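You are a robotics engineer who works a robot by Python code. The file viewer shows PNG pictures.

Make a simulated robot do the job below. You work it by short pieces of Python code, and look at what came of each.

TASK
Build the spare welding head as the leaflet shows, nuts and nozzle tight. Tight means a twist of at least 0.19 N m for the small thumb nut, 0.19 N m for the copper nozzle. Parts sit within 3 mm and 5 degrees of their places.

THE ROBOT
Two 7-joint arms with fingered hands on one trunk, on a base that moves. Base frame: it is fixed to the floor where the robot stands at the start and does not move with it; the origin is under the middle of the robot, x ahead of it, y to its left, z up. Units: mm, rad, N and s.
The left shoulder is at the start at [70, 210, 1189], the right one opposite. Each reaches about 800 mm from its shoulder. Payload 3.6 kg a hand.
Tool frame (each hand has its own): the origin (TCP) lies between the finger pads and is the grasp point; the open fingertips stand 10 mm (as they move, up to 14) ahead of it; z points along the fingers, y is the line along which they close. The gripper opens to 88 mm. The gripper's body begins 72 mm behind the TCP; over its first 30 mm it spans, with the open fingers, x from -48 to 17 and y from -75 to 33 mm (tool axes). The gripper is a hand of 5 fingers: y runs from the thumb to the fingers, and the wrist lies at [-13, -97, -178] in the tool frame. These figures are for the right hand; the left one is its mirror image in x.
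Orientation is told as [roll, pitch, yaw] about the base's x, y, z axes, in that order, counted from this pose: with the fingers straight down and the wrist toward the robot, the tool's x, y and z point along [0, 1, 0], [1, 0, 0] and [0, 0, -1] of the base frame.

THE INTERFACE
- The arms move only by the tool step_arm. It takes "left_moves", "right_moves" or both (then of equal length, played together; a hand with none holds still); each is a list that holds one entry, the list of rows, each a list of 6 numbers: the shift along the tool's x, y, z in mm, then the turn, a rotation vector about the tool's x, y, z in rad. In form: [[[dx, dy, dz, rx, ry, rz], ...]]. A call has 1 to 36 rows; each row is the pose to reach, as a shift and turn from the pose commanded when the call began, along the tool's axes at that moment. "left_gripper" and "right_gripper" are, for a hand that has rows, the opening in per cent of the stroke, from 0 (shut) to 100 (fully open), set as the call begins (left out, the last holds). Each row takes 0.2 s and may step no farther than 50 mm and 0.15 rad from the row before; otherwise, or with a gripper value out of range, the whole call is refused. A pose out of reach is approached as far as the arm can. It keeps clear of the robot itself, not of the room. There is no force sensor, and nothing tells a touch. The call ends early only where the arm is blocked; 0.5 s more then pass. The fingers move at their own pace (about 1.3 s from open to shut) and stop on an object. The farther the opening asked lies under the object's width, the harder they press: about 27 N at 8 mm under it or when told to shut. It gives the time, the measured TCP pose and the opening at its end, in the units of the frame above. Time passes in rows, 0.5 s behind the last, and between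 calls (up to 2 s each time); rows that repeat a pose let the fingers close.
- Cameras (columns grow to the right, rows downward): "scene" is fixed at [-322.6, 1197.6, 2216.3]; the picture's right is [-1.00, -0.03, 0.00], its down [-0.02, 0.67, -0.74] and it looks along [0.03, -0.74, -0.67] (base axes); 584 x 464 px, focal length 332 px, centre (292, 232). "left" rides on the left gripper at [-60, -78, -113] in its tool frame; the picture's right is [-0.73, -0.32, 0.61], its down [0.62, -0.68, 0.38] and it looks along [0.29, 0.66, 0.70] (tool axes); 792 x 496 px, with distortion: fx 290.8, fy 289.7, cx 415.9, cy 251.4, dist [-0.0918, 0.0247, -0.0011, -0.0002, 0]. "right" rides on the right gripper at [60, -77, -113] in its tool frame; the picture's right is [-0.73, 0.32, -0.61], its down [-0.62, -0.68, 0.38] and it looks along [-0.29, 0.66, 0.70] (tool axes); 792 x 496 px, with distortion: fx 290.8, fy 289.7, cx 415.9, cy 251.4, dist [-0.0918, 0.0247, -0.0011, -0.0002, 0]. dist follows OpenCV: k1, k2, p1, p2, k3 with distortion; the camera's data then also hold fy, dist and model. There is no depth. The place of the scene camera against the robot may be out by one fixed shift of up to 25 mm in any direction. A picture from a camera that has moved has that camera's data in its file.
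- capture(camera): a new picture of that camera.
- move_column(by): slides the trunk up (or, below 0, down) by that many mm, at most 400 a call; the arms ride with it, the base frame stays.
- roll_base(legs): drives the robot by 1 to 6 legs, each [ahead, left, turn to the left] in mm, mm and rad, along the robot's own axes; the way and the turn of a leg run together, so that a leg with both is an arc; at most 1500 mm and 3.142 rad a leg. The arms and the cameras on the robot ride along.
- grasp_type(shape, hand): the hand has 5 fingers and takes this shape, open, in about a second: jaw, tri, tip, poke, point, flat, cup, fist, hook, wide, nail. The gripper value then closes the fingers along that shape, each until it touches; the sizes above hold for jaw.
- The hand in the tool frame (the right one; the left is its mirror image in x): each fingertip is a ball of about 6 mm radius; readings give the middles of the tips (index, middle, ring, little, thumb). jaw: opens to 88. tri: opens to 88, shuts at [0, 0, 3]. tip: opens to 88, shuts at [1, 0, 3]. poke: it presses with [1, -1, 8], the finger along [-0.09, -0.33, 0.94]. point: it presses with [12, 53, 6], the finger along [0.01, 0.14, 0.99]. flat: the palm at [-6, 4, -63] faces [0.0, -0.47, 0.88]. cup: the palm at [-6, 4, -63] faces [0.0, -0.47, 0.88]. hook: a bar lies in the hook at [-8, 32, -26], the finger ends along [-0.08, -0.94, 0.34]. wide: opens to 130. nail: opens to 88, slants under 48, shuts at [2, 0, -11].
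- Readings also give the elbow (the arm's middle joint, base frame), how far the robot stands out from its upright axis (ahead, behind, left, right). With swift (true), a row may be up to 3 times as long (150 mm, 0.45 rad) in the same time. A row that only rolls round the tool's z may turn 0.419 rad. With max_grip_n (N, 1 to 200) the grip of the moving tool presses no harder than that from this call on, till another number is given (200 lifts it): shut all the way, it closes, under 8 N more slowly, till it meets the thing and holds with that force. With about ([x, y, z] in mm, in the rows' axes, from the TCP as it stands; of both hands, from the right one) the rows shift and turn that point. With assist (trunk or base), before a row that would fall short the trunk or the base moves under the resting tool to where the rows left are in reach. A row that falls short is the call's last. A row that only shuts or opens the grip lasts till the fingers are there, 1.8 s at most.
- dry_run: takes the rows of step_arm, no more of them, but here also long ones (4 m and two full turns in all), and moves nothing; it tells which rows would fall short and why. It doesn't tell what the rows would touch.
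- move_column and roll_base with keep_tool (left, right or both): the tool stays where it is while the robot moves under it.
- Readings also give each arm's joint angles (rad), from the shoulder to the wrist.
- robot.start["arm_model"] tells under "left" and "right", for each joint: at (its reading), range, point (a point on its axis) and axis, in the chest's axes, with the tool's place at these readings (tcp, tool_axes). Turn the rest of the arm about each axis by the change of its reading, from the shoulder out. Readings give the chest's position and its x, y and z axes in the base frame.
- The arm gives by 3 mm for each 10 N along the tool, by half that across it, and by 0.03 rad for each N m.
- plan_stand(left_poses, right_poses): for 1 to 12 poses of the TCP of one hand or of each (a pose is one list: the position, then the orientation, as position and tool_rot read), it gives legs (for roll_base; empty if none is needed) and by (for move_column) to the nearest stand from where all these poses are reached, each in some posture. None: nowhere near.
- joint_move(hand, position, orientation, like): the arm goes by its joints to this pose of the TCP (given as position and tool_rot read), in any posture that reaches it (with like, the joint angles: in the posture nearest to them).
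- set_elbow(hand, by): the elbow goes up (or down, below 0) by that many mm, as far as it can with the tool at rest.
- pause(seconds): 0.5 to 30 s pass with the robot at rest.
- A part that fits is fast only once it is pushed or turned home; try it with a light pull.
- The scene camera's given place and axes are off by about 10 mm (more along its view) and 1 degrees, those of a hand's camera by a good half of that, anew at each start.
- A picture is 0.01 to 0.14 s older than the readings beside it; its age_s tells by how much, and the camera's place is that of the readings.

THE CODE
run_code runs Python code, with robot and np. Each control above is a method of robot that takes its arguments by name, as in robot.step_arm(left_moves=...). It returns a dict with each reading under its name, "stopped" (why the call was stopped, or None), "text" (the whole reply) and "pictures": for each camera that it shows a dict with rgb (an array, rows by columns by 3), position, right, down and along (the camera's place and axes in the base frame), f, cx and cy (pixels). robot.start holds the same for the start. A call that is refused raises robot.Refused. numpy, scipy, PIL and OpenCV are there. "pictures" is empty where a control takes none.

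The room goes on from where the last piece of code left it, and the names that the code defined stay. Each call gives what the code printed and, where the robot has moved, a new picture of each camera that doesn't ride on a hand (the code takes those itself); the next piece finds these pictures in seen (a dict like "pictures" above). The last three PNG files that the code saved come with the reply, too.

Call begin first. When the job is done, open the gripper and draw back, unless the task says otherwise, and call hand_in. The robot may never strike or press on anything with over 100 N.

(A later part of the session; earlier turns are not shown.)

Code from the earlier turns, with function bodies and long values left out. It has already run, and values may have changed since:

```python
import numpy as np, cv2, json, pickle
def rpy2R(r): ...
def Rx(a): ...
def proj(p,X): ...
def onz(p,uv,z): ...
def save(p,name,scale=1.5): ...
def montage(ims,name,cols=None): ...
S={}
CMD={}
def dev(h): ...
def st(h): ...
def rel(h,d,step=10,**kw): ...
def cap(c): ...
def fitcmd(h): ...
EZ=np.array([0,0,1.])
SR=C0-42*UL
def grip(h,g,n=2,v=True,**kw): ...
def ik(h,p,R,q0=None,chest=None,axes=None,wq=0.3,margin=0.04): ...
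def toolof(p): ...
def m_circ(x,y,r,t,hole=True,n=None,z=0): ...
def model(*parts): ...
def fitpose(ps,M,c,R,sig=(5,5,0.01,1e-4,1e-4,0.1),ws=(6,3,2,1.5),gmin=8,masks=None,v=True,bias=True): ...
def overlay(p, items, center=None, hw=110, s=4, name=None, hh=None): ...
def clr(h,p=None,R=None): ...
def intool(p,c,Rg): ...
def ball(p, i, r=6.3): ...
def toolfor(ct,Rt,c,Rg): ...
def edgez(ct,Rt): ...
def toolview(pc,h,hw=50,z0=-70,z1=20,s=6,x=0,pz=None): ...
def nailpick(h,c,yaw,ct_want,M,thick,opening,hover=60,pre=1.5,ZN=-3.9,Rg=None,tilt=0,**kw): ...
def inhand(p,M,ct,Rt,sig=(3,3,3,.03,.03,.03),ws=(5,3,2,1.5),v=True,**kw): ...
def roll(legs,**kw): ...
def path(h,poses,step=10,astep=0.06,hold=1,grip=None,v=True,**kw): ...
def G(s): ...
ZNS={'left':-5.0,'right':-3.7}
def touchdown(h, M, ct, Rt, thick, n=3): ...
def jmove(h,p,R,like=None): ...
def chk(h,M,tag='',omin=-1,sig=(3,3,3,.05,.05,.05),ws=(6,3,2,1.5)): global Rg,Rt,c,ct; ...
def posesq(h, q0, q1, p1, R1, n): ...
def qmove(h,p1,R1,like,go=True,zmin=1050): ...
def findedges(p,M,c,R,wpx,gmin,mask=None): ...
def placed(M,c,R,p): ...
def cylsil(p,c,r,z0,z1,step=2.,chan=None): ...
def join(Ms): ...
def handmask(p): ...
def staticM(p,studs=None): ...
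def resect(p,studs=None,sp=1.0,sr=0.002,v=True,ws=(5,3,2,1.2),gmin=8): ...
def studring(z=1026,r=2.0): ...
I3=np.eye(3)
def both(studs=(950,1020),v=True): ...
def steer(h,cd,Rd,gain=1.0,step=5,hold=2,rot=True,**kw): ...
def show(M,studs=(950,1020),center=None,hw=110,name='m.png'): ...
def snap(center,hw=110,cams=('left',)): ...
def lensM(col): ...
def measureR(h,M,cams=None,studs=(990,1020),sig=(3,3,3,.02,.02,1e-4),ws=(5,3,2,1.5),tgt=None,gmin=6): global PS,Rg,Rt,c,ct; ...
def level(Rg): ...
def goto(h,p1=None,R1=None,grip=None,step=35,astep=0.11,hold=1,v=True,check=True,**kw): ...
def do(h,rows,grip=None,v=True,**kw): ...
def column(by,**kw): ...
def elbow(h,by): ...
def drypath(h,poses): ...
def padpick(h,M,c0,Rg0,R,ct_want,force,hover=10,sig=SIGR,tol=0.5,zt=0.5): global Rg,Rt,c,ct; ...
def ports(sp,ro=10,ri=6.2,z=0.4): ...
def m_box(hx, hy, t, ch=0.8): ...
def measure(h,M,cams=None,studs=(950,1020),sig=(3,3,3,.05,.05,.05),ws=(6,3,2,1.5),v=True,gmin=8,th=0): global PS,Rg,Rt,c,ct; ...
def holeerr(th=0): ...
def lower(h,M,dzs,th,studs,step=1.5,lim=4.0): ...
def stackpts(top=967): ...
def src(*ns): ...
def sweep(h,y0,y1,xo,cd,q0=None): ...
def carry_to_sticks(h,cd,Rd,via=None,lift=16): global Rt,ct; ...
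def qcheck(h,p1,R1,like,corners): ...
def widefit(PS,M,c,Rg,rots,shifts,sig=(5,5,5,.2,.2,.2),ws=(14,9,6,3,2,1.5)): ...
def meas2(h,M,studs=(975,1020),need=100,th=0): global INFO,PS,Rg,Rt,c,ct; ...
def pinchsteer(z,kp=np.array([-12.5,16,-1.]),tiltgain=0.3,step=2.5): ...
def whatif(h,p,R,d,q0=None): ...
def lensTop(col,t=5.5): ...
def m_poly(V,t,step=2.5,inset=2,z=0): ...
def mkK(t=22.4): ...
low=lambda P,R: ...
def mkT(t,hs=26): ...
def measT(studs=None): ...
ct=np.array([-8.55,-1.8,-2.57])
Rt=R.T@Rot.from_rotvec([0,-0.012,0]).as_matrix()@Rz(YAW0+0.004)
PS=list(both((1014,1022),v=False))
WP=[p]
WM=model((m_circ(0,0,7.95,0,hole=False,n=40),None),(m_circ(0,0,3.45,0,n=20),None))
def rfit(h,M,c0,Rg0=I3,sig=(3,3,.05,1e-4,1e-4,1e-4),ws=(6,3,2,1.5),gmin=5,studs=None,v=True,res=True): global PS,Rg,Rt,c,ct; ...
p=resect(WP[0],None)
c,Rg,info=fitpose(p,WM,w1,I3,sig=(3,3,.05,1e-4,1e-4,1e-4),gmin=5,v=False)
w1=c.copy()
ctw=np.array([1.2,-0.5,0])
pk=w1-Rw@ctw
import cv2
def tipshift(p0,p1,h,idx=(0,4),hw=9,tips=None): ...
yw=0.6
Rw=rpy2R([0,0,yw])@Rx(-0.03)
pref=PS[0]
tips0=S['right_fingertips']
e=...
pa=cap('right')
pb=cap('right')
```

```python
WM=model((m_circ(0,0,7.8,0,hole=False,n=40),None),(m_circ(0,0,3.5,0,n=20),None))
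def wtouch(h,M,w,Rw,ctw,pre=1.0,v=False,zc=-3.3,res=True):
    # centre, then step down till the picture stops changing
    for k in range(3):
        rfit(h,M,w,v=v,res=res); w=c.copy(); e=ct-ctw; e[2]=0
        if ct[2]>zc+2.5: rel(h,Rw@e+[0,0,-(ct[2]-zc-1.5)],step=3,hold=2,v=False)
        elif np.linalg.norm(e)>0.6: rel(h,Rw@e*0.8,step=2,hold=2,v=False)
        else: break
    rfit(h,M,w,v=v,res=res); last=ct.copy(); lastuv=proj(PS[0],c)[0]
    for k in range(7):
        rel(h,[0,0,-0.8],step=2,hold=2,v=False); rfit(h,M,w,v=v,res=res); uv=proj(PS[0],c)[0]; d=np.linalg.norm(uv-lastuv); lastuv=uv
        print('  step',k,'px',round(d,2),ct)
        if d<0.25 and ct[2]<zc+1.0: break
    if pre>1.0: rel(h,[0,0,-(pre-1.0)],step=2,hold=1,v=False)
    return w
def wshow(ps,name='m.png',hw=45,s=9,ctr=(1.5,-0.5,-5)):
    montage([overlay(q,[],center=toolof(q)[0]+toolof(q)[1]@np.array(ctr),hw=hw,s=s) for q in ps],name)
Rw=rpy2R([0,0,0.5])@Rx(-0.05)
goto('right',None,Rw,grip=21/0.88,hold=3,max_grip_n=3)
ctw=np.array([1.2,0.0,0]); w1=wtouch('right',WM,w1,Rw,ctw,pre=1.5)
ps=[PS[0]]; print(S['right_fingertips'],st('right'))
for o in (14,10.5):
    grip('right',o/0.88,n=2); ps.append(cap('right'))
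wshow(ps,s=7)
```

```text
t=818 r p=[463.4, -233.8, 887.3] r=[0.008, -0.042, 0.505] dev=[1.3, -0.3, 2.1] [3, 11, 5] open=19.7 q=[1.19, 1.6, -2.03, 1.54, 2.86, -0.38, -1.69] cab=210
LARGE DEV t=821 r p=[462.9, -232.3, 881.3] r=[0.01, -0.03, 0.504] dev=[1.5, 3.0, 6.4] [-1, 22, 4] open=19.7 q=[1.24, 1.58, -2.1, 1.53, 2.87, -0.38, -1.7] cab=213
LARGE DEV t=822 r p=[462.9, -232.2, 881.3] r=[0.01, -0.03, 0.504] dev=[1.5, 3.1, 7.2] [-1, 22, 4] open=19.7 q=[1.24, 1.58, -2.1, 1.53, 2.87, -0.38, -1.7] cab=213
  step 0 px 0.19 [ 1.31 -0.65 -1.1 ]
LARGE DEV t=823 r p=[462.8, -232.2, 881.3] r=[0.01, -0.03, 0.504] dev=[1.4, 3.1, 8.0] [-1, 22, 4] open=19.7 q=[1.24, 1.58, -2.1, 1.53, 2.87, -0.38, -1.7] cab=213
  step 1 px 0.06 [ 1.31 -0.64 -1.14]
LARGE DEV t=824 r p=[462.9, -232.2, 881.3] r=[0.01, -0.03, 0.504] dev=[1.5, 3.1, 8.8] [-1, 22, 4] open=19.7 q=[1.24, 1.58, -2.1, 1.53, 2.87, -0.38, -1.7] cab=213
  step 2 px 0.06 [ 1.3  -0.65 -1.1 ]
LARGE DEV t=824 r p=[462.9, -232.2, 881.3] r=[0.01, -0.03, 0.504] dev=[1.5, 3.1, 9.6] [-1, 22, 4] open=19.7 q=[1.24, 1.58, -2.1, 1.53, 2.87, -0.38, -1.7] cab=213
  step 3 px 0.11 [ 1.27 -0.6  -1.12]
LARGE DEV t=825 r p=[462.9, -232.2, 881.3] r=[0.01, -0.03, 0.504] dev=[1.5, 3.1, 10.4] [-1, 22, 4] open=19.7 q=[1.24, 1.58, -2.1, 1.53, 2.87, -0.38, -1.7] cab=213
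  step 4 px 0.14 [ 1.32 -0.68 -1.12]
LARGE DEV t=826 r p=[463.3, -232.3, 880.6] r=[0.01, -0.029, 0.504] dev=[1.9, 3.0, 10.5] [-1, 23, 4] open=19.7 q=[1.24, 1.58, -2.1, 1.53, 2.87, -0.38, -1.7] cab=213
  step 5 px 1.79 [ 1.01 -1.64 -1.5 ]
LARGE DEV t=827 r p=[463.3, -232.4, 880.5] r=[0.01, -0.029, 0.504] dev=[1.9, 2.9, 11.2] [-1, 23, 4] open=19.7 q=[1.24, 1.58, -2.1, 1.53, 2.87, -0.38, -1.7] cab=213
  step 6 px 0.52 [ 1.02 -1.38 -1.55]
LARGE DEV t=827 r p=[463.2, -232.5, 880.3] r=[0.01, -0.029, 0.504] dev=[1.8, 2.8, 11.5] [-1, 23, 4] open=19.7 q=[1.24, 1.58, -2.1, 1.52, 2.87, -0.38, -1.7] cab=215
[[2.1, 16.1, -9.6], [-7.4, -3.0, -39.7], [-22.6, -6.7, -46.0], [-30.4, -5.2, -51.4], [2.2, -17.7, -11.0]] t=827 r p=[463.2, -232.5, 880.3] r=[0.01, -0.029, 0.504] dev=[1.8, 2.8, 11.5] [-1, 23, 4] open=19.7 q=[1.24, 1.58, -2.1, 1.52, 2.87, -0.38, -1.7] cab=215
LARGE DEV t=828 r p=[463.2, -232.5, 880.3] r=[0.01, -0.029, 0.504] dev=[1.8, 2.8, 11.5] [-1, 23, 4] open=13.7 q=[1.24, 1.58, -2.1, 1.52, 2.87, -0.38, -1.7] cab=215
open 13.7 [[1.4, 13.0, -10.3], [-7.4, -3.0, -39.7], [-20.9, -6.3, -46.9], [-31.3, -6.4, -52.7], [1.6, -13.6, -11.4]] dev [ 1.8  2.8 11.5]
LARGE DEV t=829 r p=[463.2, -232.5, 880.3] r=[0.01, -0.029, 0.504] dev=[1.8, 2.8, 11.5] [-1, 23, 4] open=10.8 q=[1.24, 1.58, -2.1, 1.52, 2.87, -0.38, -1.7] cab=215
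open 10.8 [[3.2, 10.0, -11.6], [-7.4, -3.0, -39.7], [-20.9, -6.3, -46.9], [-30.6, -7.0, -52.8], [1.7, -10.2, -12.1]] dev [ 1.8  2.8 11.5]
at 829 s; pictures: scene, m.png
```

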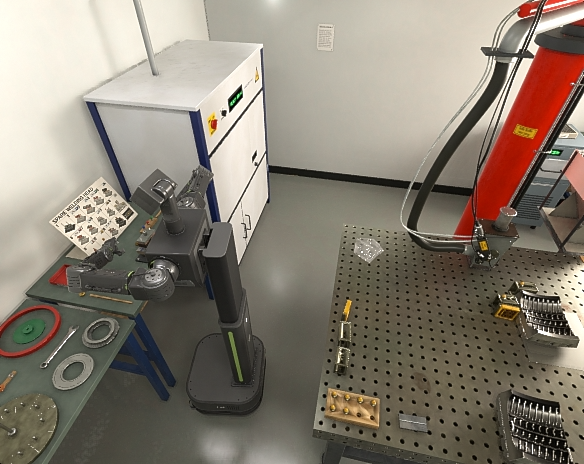

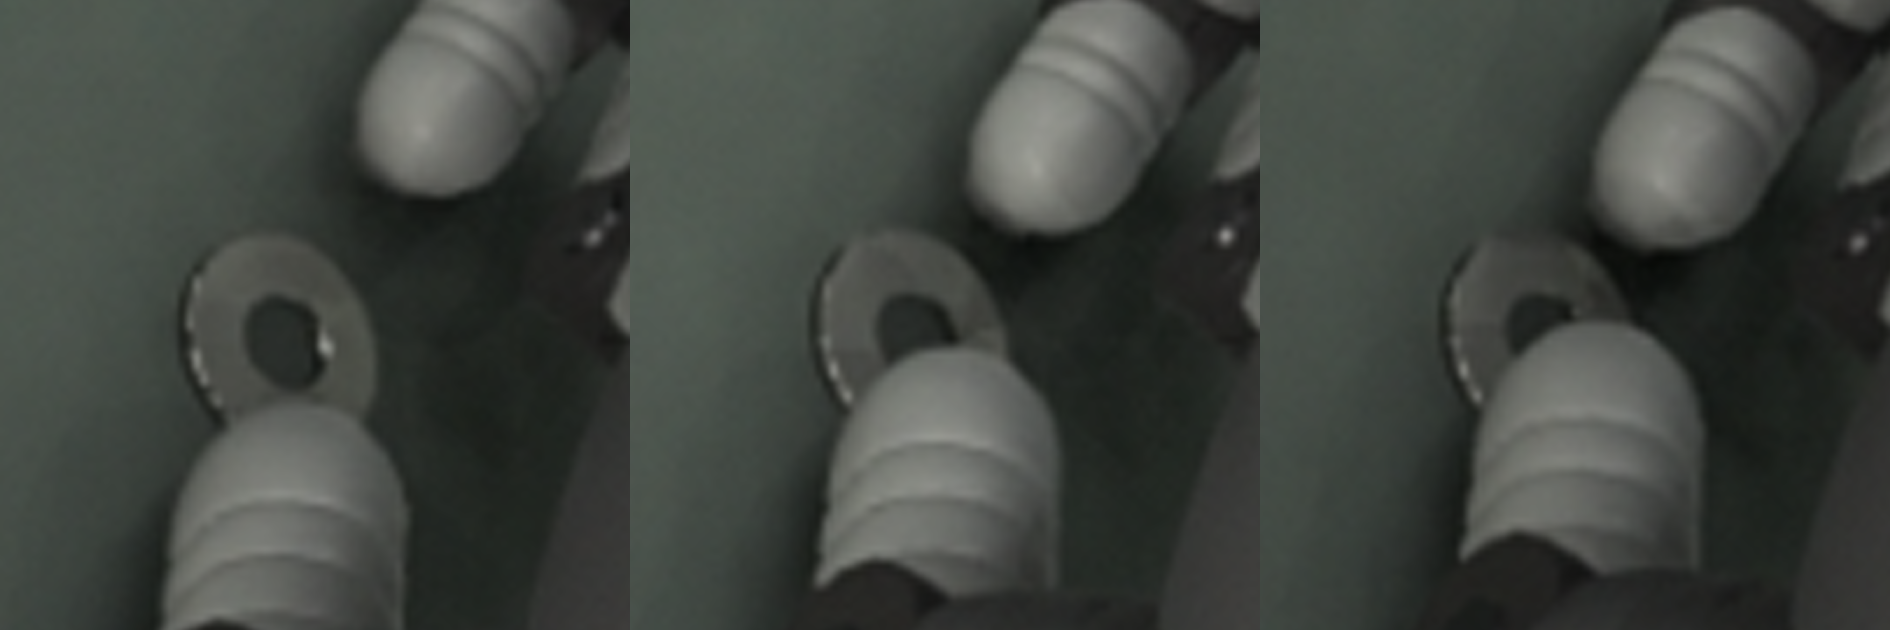

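```python
do('right',[[0,0,-14,0,0,0],[0,0,-30,0,0,0],[0,0,-45,0,0,0],[0,0,-45,0,0,0]],22/0.88)
for yw in (0.1,-0.2,-0.5,-0.8):
    print(yw,clr('right',np.r_[w1[:2],877],[0,0,yw]),np.round(ik('right',np.r_[w1[:2],877],rpy2R([0,0,yw]),q0=np.array([0.8,1.5,-1.55,1.5,0.8,-0.4,0.8]))[0],2))
print(S['right_elbow'],S['chest position'])
```

```text
t=830 r p=[462.8, -233.8, 923.9] r=[0.013, -0.022, 0.504] dev=[3.4, 2.6, 10.1] [-2, 31, 4] open=21.6 q=[1.24, 1.69, -1.95, 1.63, 2.48, -0.44, -1.33] cab=203
LARGE DEV t=830 r p=[462.8, -233.8, 923.9] r=[0.013, -0.022, 0.504] dev=[3.4, 2.6, 10.1] [-2, 31, 4] open=21.6 q=[1.24, 1.69, -1.95, 1.63, 2.48, -0.44, -1.33] cab=203
0.1 {'arm_stud': 112, 'hand_stud': 91, 'leaf': 229, 'other': 268, 'cab': 140, 'ik': 0.0, 'q': [-0.05, 1.62, -0.89, 1.7, 2.82, 0.03, -1.3]} [ 0.73  1.61 -1.64  1.7   0.74 -0.04  0.75]
-0.2 {'arm_stud': 98, 'hand_stud': 85, 'leaf': 227, 'other': 250, 'cab': 149, 'ik': 0.0, 'q': [-0.76, 1.74, -0.3, 1.8, 2.82, 0.33, -0.93]} [ 0.81  1.61 -1.72  1.8   0.09 -0.31  1.63]
-0.5 {'arm_stud': 82, 'hand_stud': 56, 'leaf': 227, 'other': 220, 'cab': 208, 'ik': 0.0, 'q': [-1.11, 2.14, -0.26, 1.87, 2.82, 0.64, -0.24]} [ 0.74  1.58 -1.64  1.87  0.16 -0.58  1.82]
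-0.8 {'arm_stud': 104, 'hand_stud': 26, 'leaf': 231, 'other': 192, 'cab': 142, 'ik': 51.2, 'q': [1.45, 1.54, -2.53, 1.87, 2.82, 0.75, -0.62]} [ 0.72  1.53 -1.58  1.9   0.27 -0.84  1.97]
[158.4, -251.7, 1290.0] [105.8, 266.1, 1299.3]
at 831 s; pictures: scene
```

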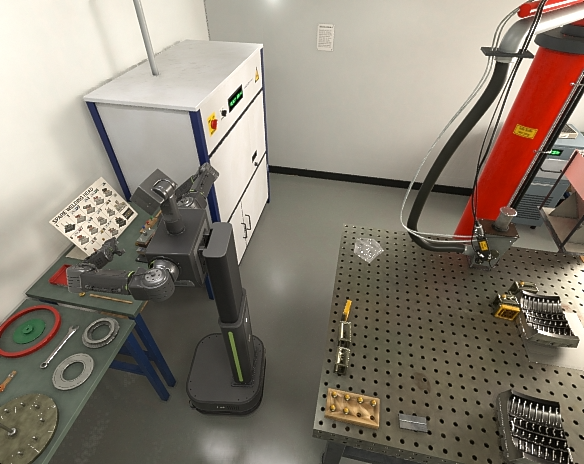

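```python
CMD['right']=fitcmd('right'); print(st('right'))
Rw=rpy2R([0,0,-0.3])@Rx(-0.04)
goto('right',np.r_[w1[:2],1060],[0,0,0.3]); goto('right',np.r_[w1[:2],1050],Rw); print(clr('right'))
goto('right',np.r_[w1[:2],960]); print(clr('right'))
goto('right',np.r_[w1[:2],900],hold=2); print(clr('right'))
p=cap('right'); save(p,'r.png')
```

```text
right cmd-meas [-1.28  0.33  1.42] [-1.84 -1.72  1.34] rms 0.4675140583198395
t=830 r p=[462.8, -233.8, 923.9] r=[0.013, -0.022, 0.504] dev=[1.3, -0.3, -1.4] [2, 2, -1] open=21.6 q=[1.24, 1.69, -1.95, 1.63, 2.48, -0.44, -1.33] cab=203
t=832 r p=[460.9, -231.1, 1059.0] r=[0.001, -0.002, 0.295] dev=[0.7, 0.7, -1.0] [2, -2, -5] open=21.6 q=[1.07, 1.95, -1.44, 1.94, 1.96, -0.59, -0.53] cab=207
t=834 r p=[459.2, -231.5, 1050.6] r=[-0.001, -0.039, -0.301] dev=[-1.0, 0.3, 0.6] [-1, 1, -1] open=21.6 q=[0.99, 1.98, -1.44, 2.16, 0.92, -0.57, 0.93] cab=211
{'arm_stud': 164, 'hand_stud': 115, 'leaf': 292, 'other': 257, 'cab': 138}
t=835 r p=[459.7, -230.2, 958.9] r=[-0.001, -0.039, -0.301] dev=[-0.5, 1.6, -1.1] [-1, 1, -1] open=21.6 q=[1.06, 1.81, -1.75, 2.04, 0.45, -0.48, 1.31] cab=203
{'arm_stud': 109, 'hand_stud': 91, 'leaf': 250, 'other': 239, 'cab': 132}
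t=836 r p=[461.5, -232.7, 899.4] r=[-0.001, -0.042, -0.299] dev=[1.3, -0.9, -0.6] [-2, -2, 1] open=21.6 q=[1.1, 1.67, -1.96, 1.9, 0.1, -0.43, 1.67] cab=207
{'arm_stud': 95, 'hand_stud': 80, 'leaf': 231, 'other': 240, 'cab': 136}
at 836 s; pictures: scene, r.png
```

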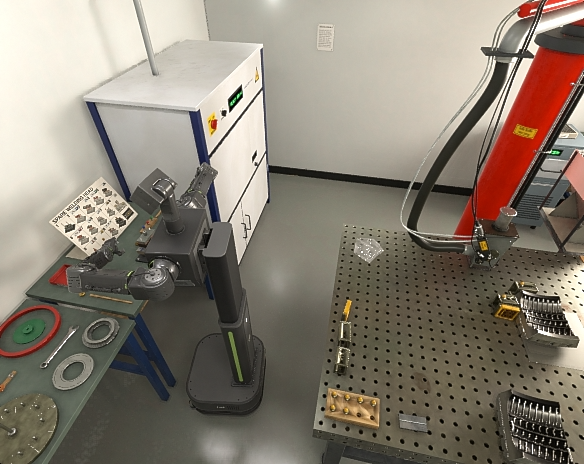

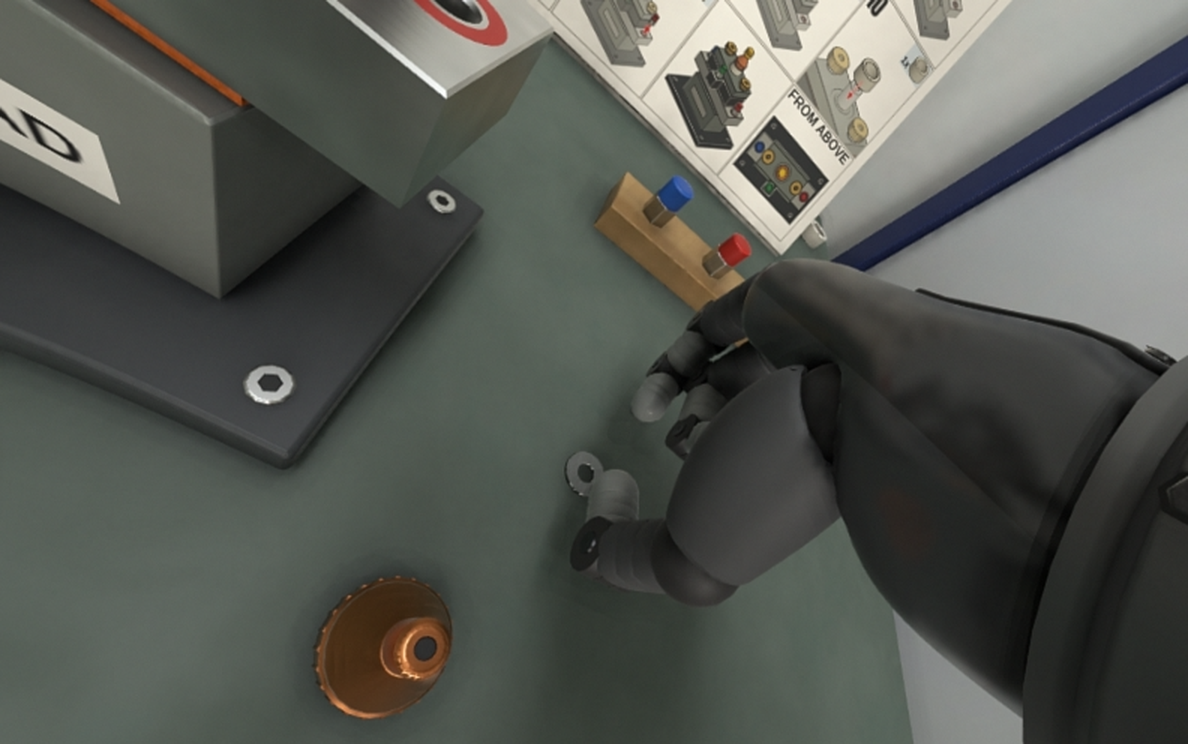

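```python
NOZPIC=[p]
ctw=np.array([1.4,-0.2,0]); w1=wtouch('right',WM,w1,Rw,ctw,pre=1.0,zc=-4.5)
ps=[PS[0]]; print(S['right_fingertips'],st('right'))
wshow(ps,s=9)
```

```text
step 0 px 2.0 [ 2.02  0.14 -4.32]
  step 1 px 2.39 [ 1.51  0.04 -5.61]
  step 2 px 1.03 [ 0.81  0.28 -5.29]
  step 3 px 0.18 [ 1.05 -0.19 -5.88]
[[1.6, 17.4, -10.4], [-7.4, -3.0, -39.7], [-21.4, -5.3, -46.3], [-30.9, -7.1, -52.5], [2.1, -17.6, -11.9]] t=843 r p=[460.8, -233.6, 873.9] r=[0.002, -0.04, -0.3] dev=[0.1, 0.7, -0.3] [2, -1, 0] open=23.4 q=[1.08, 1.6, -2.01, 1.82, -0.06, -0.41, 1.85] cab=209
at 843 s; pictures: scene, m.png
```

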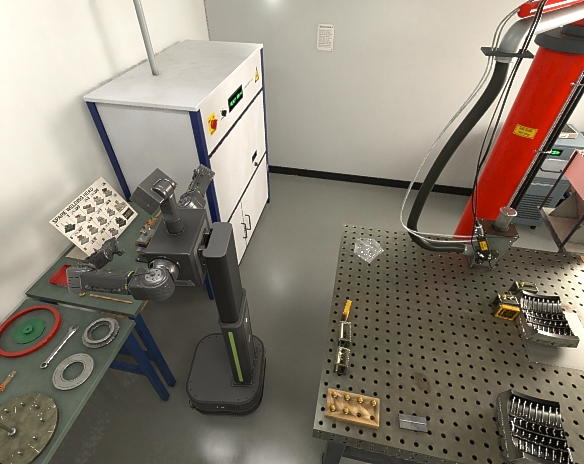

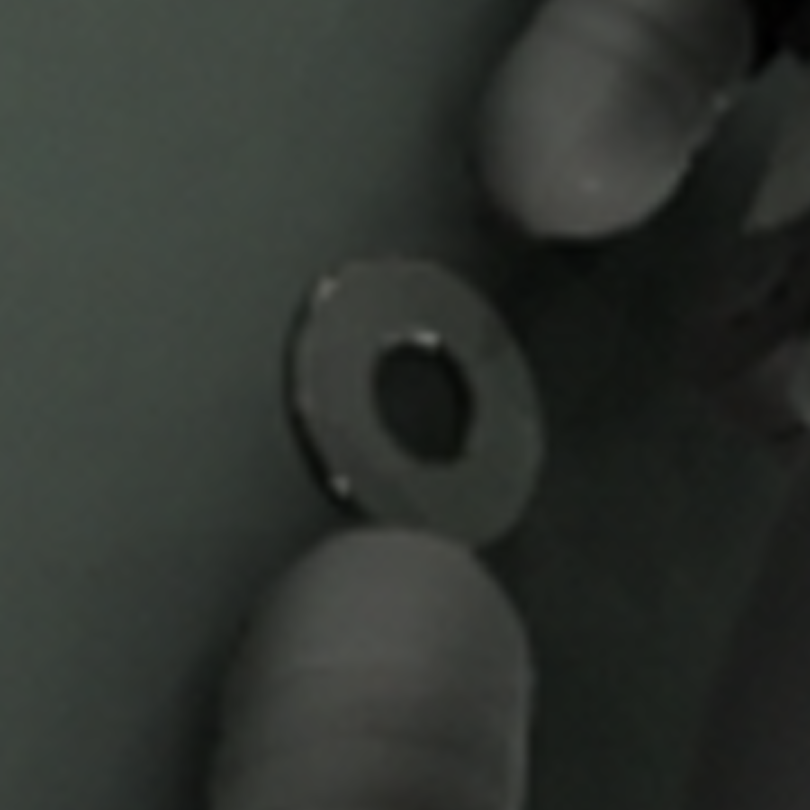

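```python
grip('right',0,n=2,max_grip_n=3)
pa=cap('right')
rel('right',[0,0,8],step=4,hold=2,v=False)
pb=cap('right'); print(S['right_opening'],S['right_fingertips'])
wshow((pa,pb),s=9)
```

```text
open 12.5 [[3.5, 9.9, -10.7], [-7.4, -3.0, -39.7], [-21.5, -6.4, -47.3], [-30.9, -7.1, -52.5], [2.1, -13.8, -12.3]] dev [ 2.6 -0.2  0. ]
11.3 [[3.5, 9.9, -10.7], [-6.8, -3.0, -45.3], [-20.9, -4.8, -51.0], [-31.2, -5.7, -54.6], [1.6, -12.2, -12.0]]
at 845 s; pictures: scene, m.png
```

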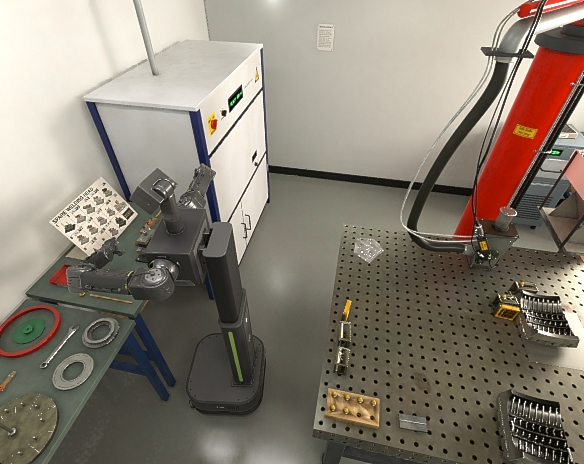

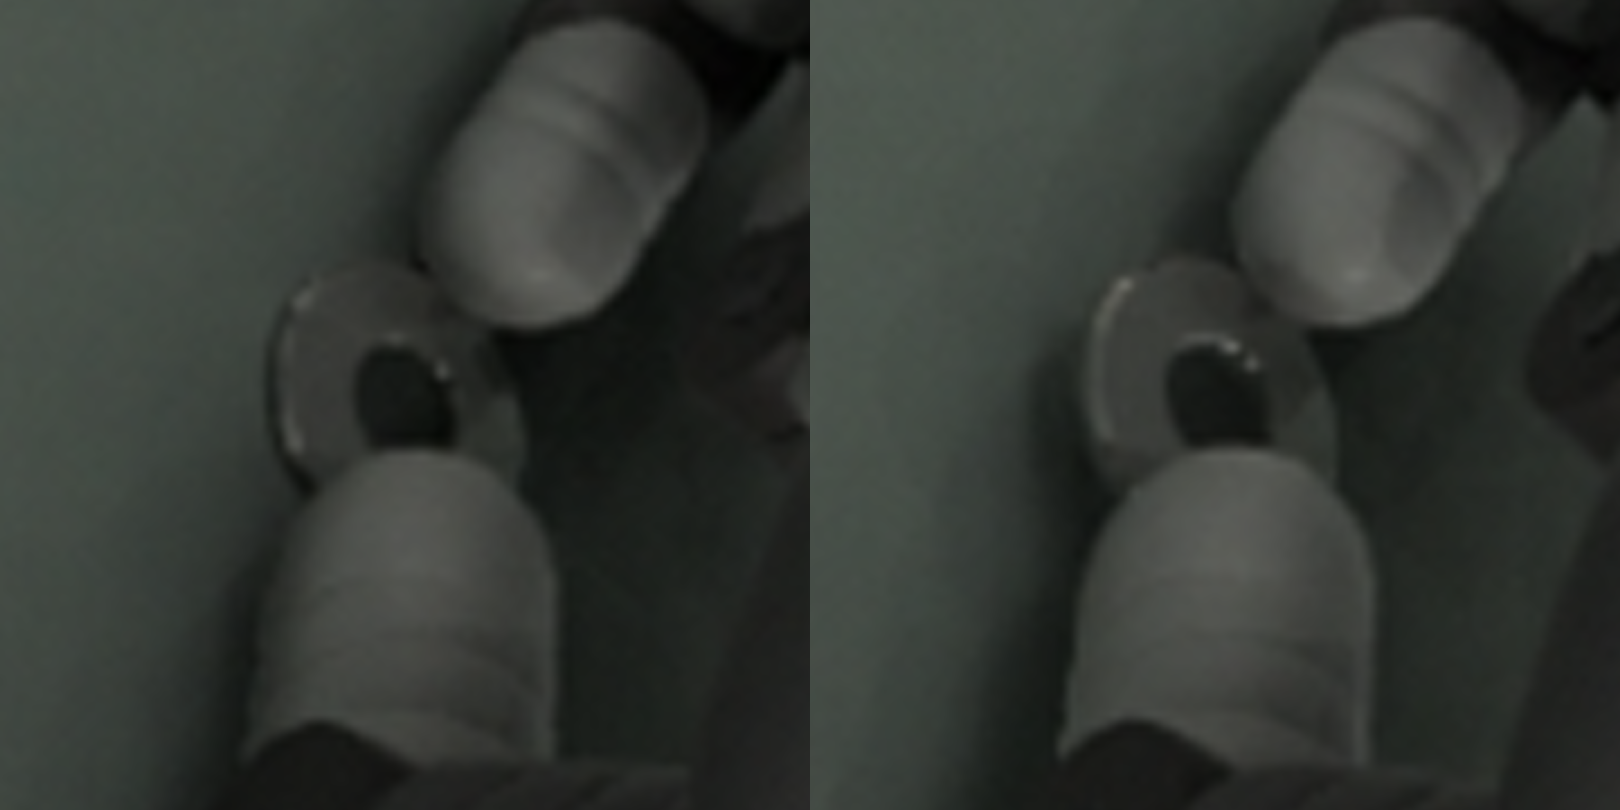

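```python
def wmeas(h,tgt,M=None,studs=(1014,1023),sz=0.25,other=False,gmin=4):
    global ct,Rt,c,Rg,PS,INFO
    M=M or WM
    PS=[resect(cap(k),studs,v=False) for k in ([h,'left' if h=='right' else 'right'] if other else [h])]
    t,R=toolof(PS[0]); c,Rg,INFO=fitpose(PS,M,t+R@ct,R@Rt,sig=(1.5,1.5,sz,.02,.02,1e-4),ws=(5,3,2,1.5),v=False,gmin=gmin); ct2,Rt2=intool(PS[0],c,Rg)
    print(f"t={S['t']} o={S[h+'_opening']} err",np.r_[(c-tgt)[:2],c[2]],'up',np.round(Rg[:2,2],3).tolist(),'ct',ct2,'tool-cmd',t-CMD[h][0],INFO)
    if INFO['inl']>20: ct=np.r_[ct2[:2],ct[2]]
    return INFO['inl']>20
t,R=toolof(pb); c,Rg,info=fitpose(pb,WM,t+R@np.array([2,-0.8,-5.6]),I3,sig=(2,2,.2,.02,.02,1e-4),gmin=4,v=False); ct,Rt=intool(pb,c,Rg); print(ct,Rg[:,2],info)
P0,Rc=CMD['right']; pS=SR+EZ*1036-Rc@ct
path('right',[(P0+EZ*25,None,12),(np.r_[P0[:2],1045],None,35),(np.r_[pS[:2],1045],None,30),(pS,None,10)],hold=2)
okw=wmeas('right',SR); pl=cap('left')
montage([overlay(PS[0],[(WM,c,Rg),studring()],center=c,hw=50,s=9),overlay(resect(pl,(1014,1023),v=False),[(WM,c,Rg),studring()],center=c,hw=50,s=9)],'m.png')
```

```text
[ 1.86 -0.98 -5.63] [0.   0.01 1.  ] {'n': 48, 'inl': 36, 'med': 0.17, 'bias': 0.57}
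t=848 r p=[496.6, -120.0, 1032.1] r=[-0.001, -0.039, -0.301] dev=[-0.7, -1.2, 1.7] [-1, 1, -1] open=0.0 q=[1.0, 1.72, -1.4, 2.35, 0.63, -0.95, 1.32] cab=208
t=847.9 o=0.0 err [  -1.16   -2.42 1037.28] up [0.001, 0.012] ct [ 0.22 -0.97 -5.68] tool-cmd [-0.69 -0.86  1.23] {'n': 32, 'inl': 16, 'med': 0.53, 'bias': -0.86}
at 848 s; pictures: scene, m.png
```

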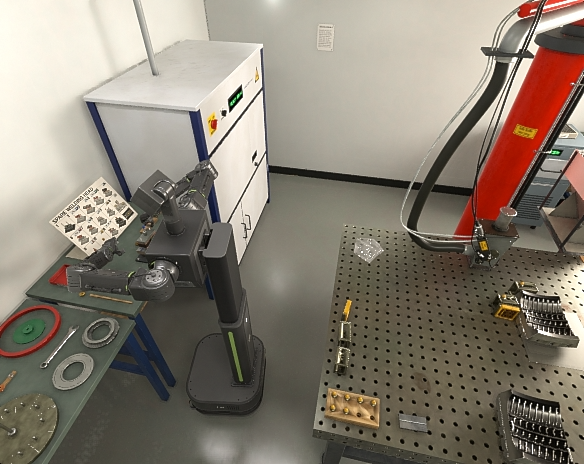

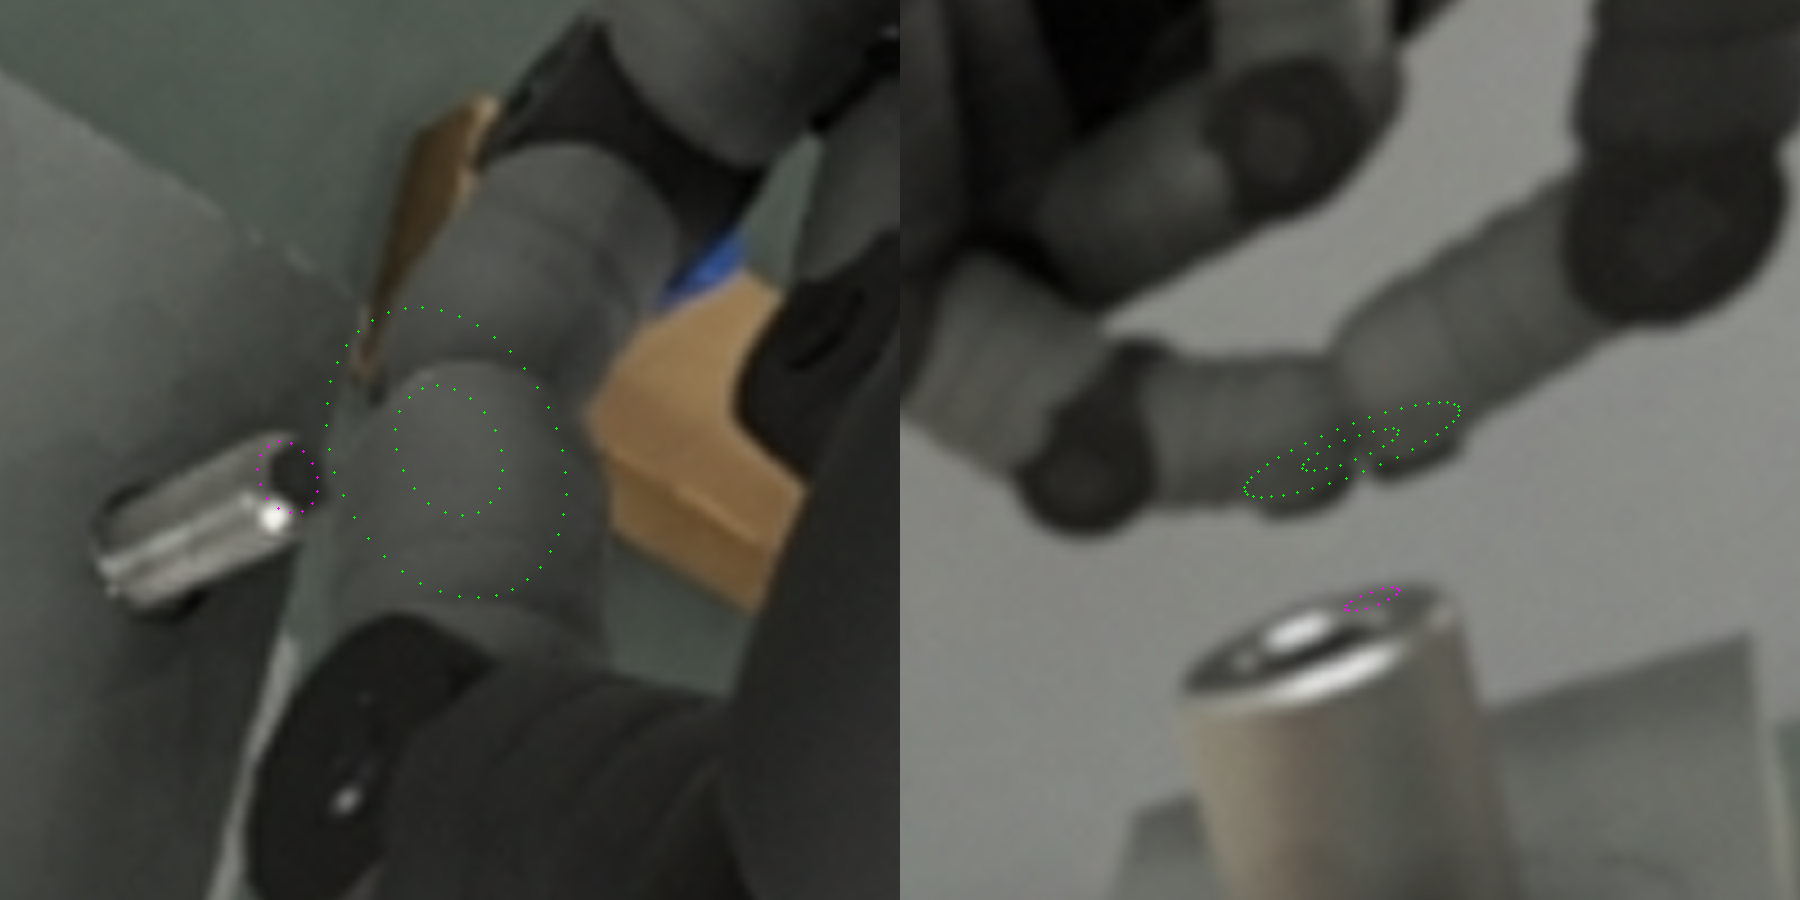

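```python
save(pl,'l.png')
goto('right',[470,-200,1060],v=False); goto('right',[475,-230,1010],grip=22/0.88,hold=2)
p=cap('right'); save(p,'r.png')
```

```text
t=850 r p=[475.5, -231.3, 1008.5] r=[-0.001, -0.039, -0.301] dev=[0.5, -1.3, -1.5] [-1, 1, -1] open=22.3 q=[1.04, 1.86, -1.58, 2.08, 0.74, -0.55, 1.07] cab=205
at 850 s; pictures: scene, l.png, r.png
```

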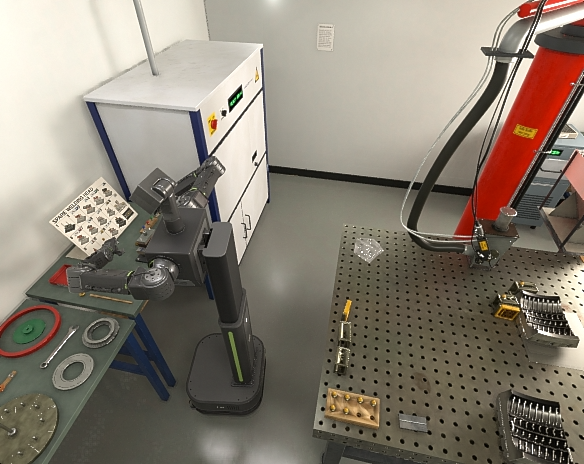

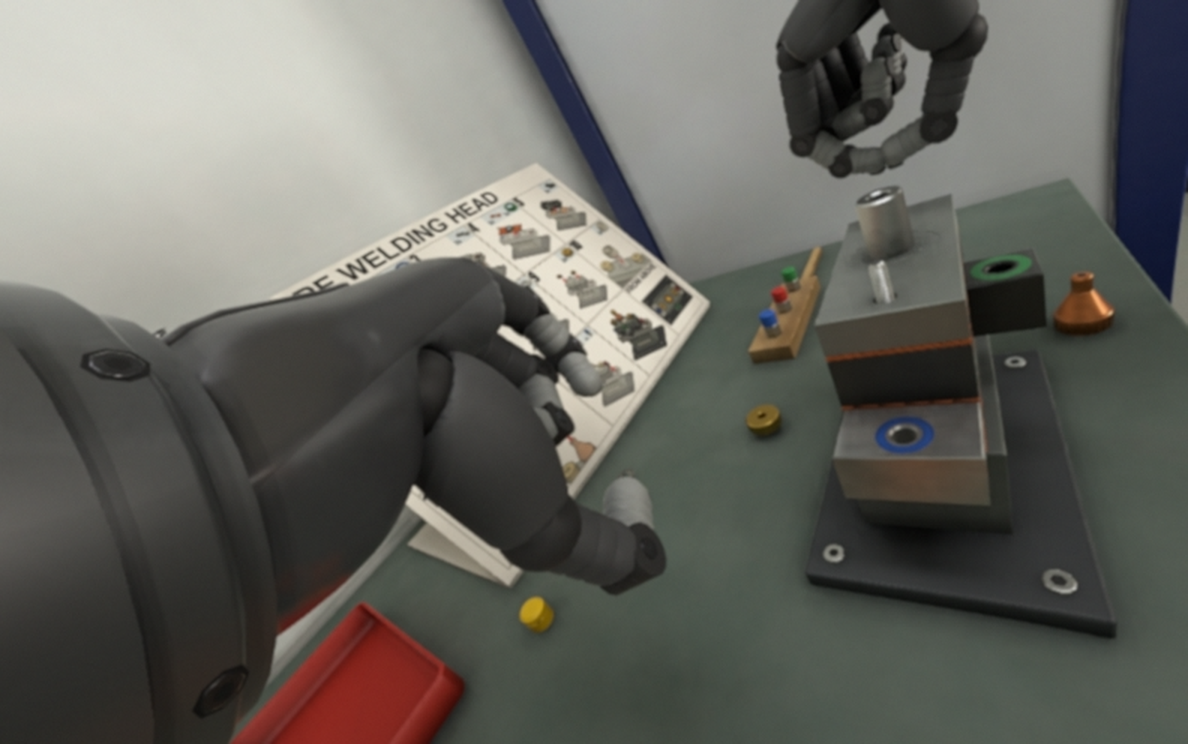

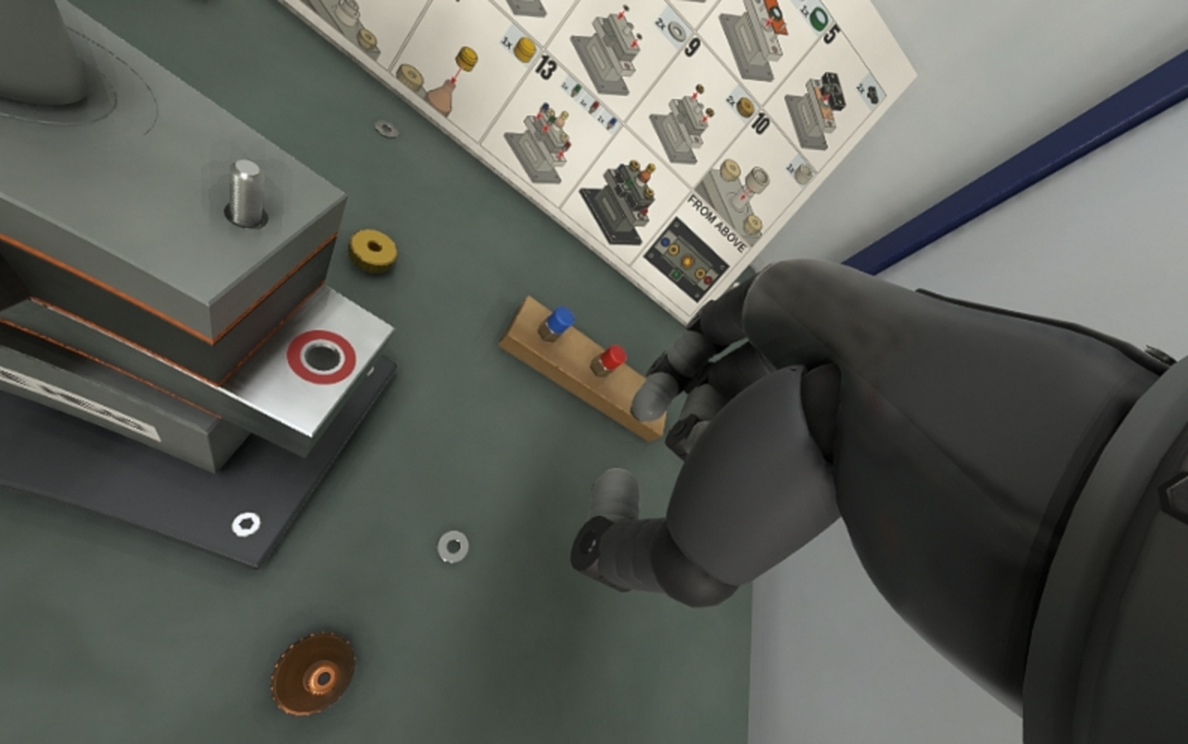

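```python
p=resect(p,None,v=False); w1=onz(p,(453/1.5,547/1.5),881.6); w1=np.ravel(w1); w1=fitpose(p,WM,w1,I3,sig=(3,3,.05,1e-4,1e-4,1e-4),gmin=5,v=False)[0]; print(w1)
def wfit(p,ct0,Rt0,sz=2):
    t,R=toolof(p); c1,R1,info=fitpose(p,WM,t+R@ct0,R@Rt0,sig=(1.5,1.5,sz,.1,.1,1e-4),ws=(4,3,2,1.5),gmin=4,v=False)
    return c1,R1,info
def trial(h,w,yaw,tilt,pre,force,T=12,op=21,lift=3,ctw=(1.6,-0.6,0),keep=False,target=0):
    global ct,Rt
    Rw=rpy2R([0,0,yaw])@Rx(tilt); ctw=np.array(ctw,float)
    P=w-Rw@ctw; P[2]=w[2]+ZNS[h]-1.8+6
    goto(h,P,Rw,grip=op/0.88,step=25,hold=2,v=False)
    import io,contextlib
    with contextlib.redirect_stdout(io.StringIO()): w=wtouch(h,WM,w,Rw,ctw,pre=pre,zc=ZNS[h]-0.8)
    ps=[PS[0]]; uv0=proj(PS[0],c)[0]; print('down ct',ct,'dev',np.round(dev(h)[0],1))
    grip(h,target/0.88,n=2,max_grip_n=force,v=False); p=cap(h); ps.append(p); ct0=np.r_[ct[:2],ZNS[h]-1.9]; Rt0=Rt.copy()
    def rep(tag,p):
        c1,R1,info=wfit(p,ct0,Rt0); print('  ',tag,S['t'],'o',S[h+'_opening'],'duv',np.round(proj(p,c1)[0]-uv0,1),'ct',intool(p,c1,R1)[0],'n',np.round(intool(p,c1,R1)[1][:2,2],2),info['inl'])
    rep('shut',p); t0=S['t']
    rel(h,[0,0,lift+pre],step=4,hold=1,v=False); p=cap(h); ps.append(p); rep('lift',p)
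    while S['t']-t0<T and S[h+'_opening']>5:
        do(h,[[0]*6]*8,v=False); p=cap(h); rep('wait',p)
    ps.append(p); held=S[h+'_opening']>5
    if not keep or not held:
        if held: rel(h,[0,0,-lift+0.5],step=3,hold=1,v=False)
        grip(h,op/0.88,n=2,v=False); rel(h,[0,0,5],step=5,hold=1,v=False); rfit(h,WM,w,ws=(8,5,3,2,1.5),v=False); w=c.copy()
    return held,w,ps
goto('right',np.r_[w1[:2],900],step=30,v=False)
held,w1,ps=trial('right',w1,-0.3,-0.04,3.0,5); print(held,w1); wshow(ps,s=5)
```

```text
[ 462.74 -225.54  881.6 ]
down ct [ 1.61 -0.74 -5.5 ] dev [0.  0.3 2. ]
   shut 858.4 o 11.9 duv [-0.4  0.4] ct [ 1.63 -0.92 -5.3 ] n [0.02 0.06] 35
   lift 859.6 o 8.5 duv [-2.1  1.4] ct [ 2.28 -1.99 -5.36] n [-0.01 -0.01] 30
   wait 861.3 o 8.1 duv [-2.1  1.3] ct [ 2.07 -1.64 -4.93] n [-0.02  0.04] 36
   wait 863.0 o 8.9 duv [-2.4  1.8] ct [ 2.43 -2.36 -5.51] n [ 0.02 -0.03] 33
   wait 864.7 o 8.4 duv [-3.1  1.7] ct [ 2.47 -2.15 -4.91] n [0.   0.02] 32
   wait 866.4 o 8.7 duv [-2.7  0.3] ct [ 2.62 -1.54 -5.11] n [-0.03  0.04] 32
   wait 868.1 o 8.7 duv [-2.6  0.5] ct [ 3.11 -2.36 -6.18] n [-0.03  0.05] 36
   wait 869.8 o 8.7 duv [-2.6  0.4] ct [ 2.85 -1.94 -5.64] n [-0.03  0.04] 35
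   wait 871.5 o 8.7 duv [-2.6  0.5] ct [ 3.03 -2.25 -6.03] n [-0.04  0.04] 34
True [ 461.4  -224.08  881.6 ]
at 874 s; pictures: scene, m.png
```

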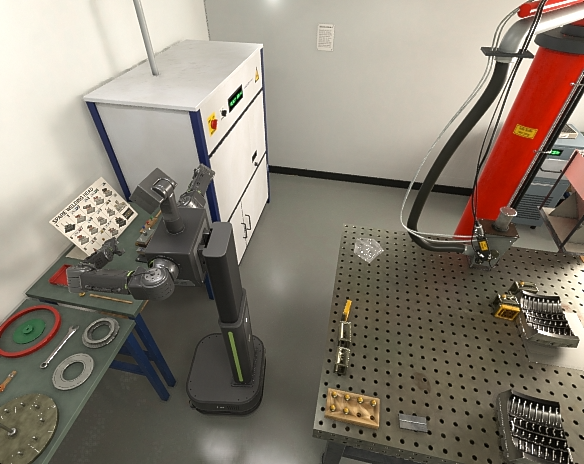

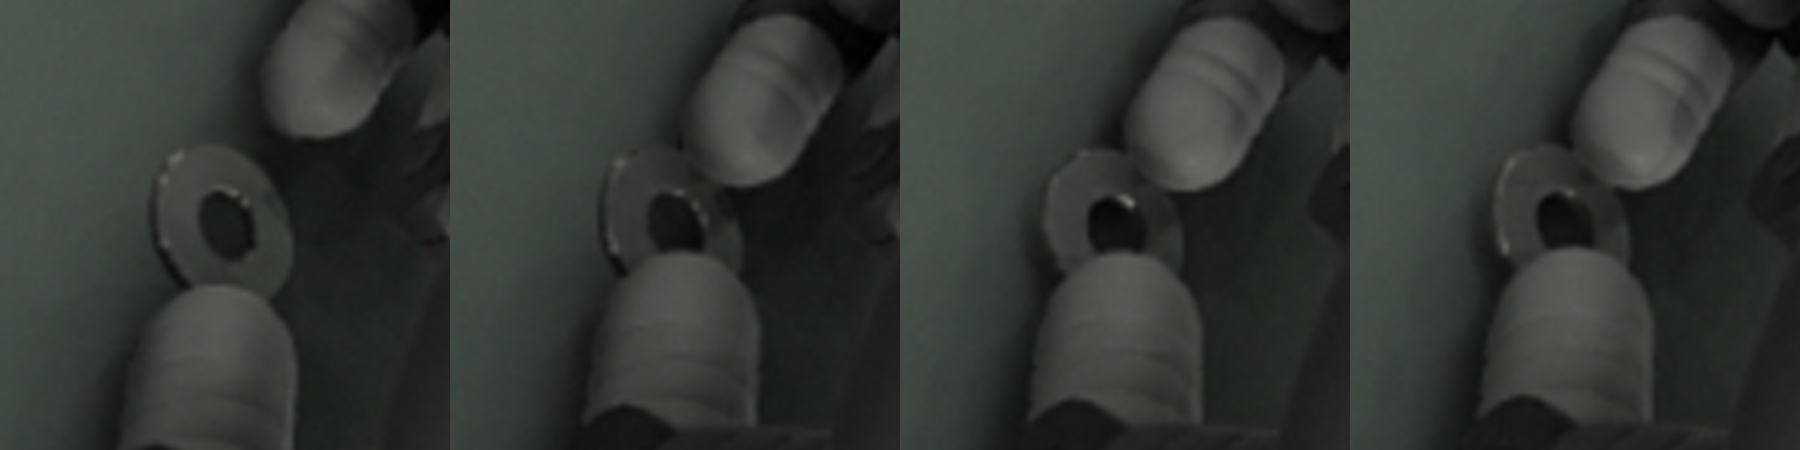

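```python
held,w1,ps=trial('right',w1,-0.3,-0.04,3.0,5,T=2.5,keep=True,ctw=(1.3,-0.6,0)); print(held)
if held:
    c1,R1,info=wfit(ps[-1],np.array([2,-1.3,-5.3]),Rt,sz=0.2); ct,Rt=intool(ps[-1],c1,R1); print(ct)
    P0,Rc=CMD['right']; pS=SR+EZ*1034-Rc@ct
    path('right',[(P0+EZ*8,None,4),(P0+EZ*24,None,8)],hold=0,v=False); print(S['right_opening'])
    if S['right_opening']>5:
        path('right',[(np.r_[P0[:2],985],None,9),(np.r_[P0[:2]+0.3*(pS-P0)[:2],1035],None,10),(np.r_[pS[:2],1040],None,10)],hold=0,v=False); print(S['right_opening'])
    if S['right_opening']>5:
        path('right',[(pS,None,4)],hold=2); okw=wmeas('right',SR)
        montage([overlay(PS[0],[(WM,c,Rg),studring()],center=c,hw=50,s=9)],'m.png')
    else: save(cap('right'),'r.png')
```

```text
down ct [ 1.18 -0.53 -5.81] dev [-0.6 -0.6  5. ]
   shut 883.6 o 13.2 duv [0.2 1.1] ct [ 0.66 -0.7  -5.41] n [0.03 0.06] 41
   lift 884.7 o 8.8 duv [-1.6  1.4] ct [ 1.79 -1.84 -6.03] n [0.   0.01] 29
   wait 886.3 o 8.7 duv [-1.4  1.4] ct [ 1.02 -0.91 -4.74] n [0.01 0.04] 33
True
[ 1.29 -1.33 -5.3 ]
8.7
8.8
t=894 r p=[498.7, -119.6, 1027.8] r=[-0.002, -0.04, -0.301] dev=[1.0, -1.2, -1.0] [-2, 1, -1] open=8.8 q=[1.06, 1.7, -1.47, 2.34, 0.61, -0.95, 1.33] cab=207
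t=894.1 o=8.8 err [  -0.09    0.68 1034.07] up [0.005, 0.025] ct [ 1.86 -1.74 -5.33] tool-cmd [0.13 0.01 0.06] {'n': 45, 'inl': 27, 'med': 0.28, 'bias': 0.89}
at 894 s; pictures: scene, m.png
```

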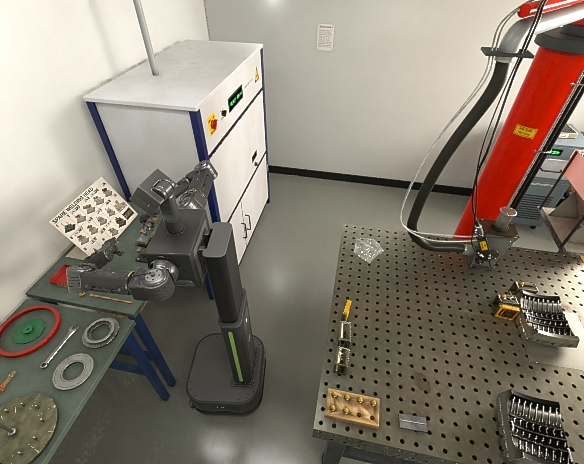

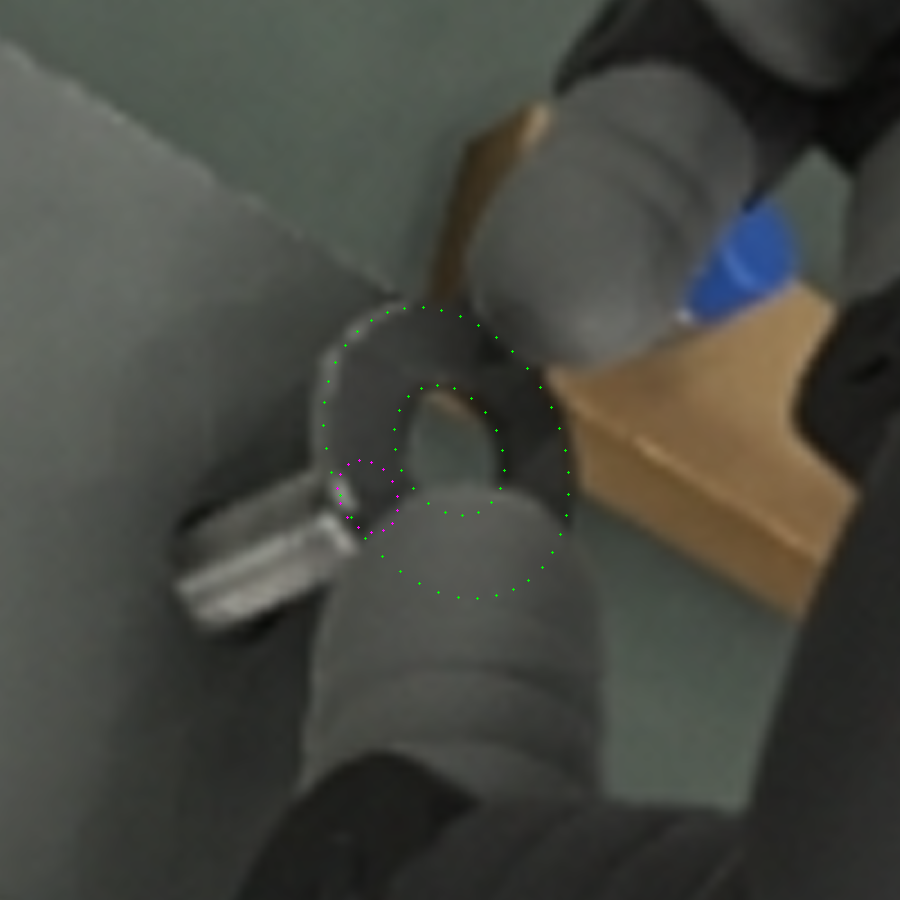

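```python
WM2=model((m_circ(0,0,7.95,1.7,hole=False,n=44),None),(m_circ(0,0,3.4,1.7,n=24),None))
wmeas('right',SR,WM2)
rel('right',np.r_[-(c-SR)[:2],1029.2-c[2]],step=2,hold=2,v=False); wmeas('right',SR,WM2)
pl=resect(cap('left'),(1014,1023),v=False)
montage([overlay(PS[0],[(WM2,c,Rg),studring()],center=c,hw=40,s=11),overlay(pl,[(WM2,c,Rg),studring()],center=c,hw=40,s=11)],'m.png')
```

```text
t=894.1 o=8.8 err [   0.53    0.28 1034.12] up [0.013, 0.03] ct [ 1.67 -1.02 -5.34] tool-cmd [0.12 0.01 0.07] {'n': 51, 'inl': 32, 'med': 0.34, 'bias': -0.13}
t=895.4 o=9.1 err [   0.87    0.37 1029.47] up [0.001, 0.034] ct [ 1.71 -1.15 -5.38] tool-cmd [1.12 0.29 0.31] {'n': 49, 'inl': 34, 'med': 0.27, 'bias': -0.21}
at 895 s; pictures: scene, m.png
```

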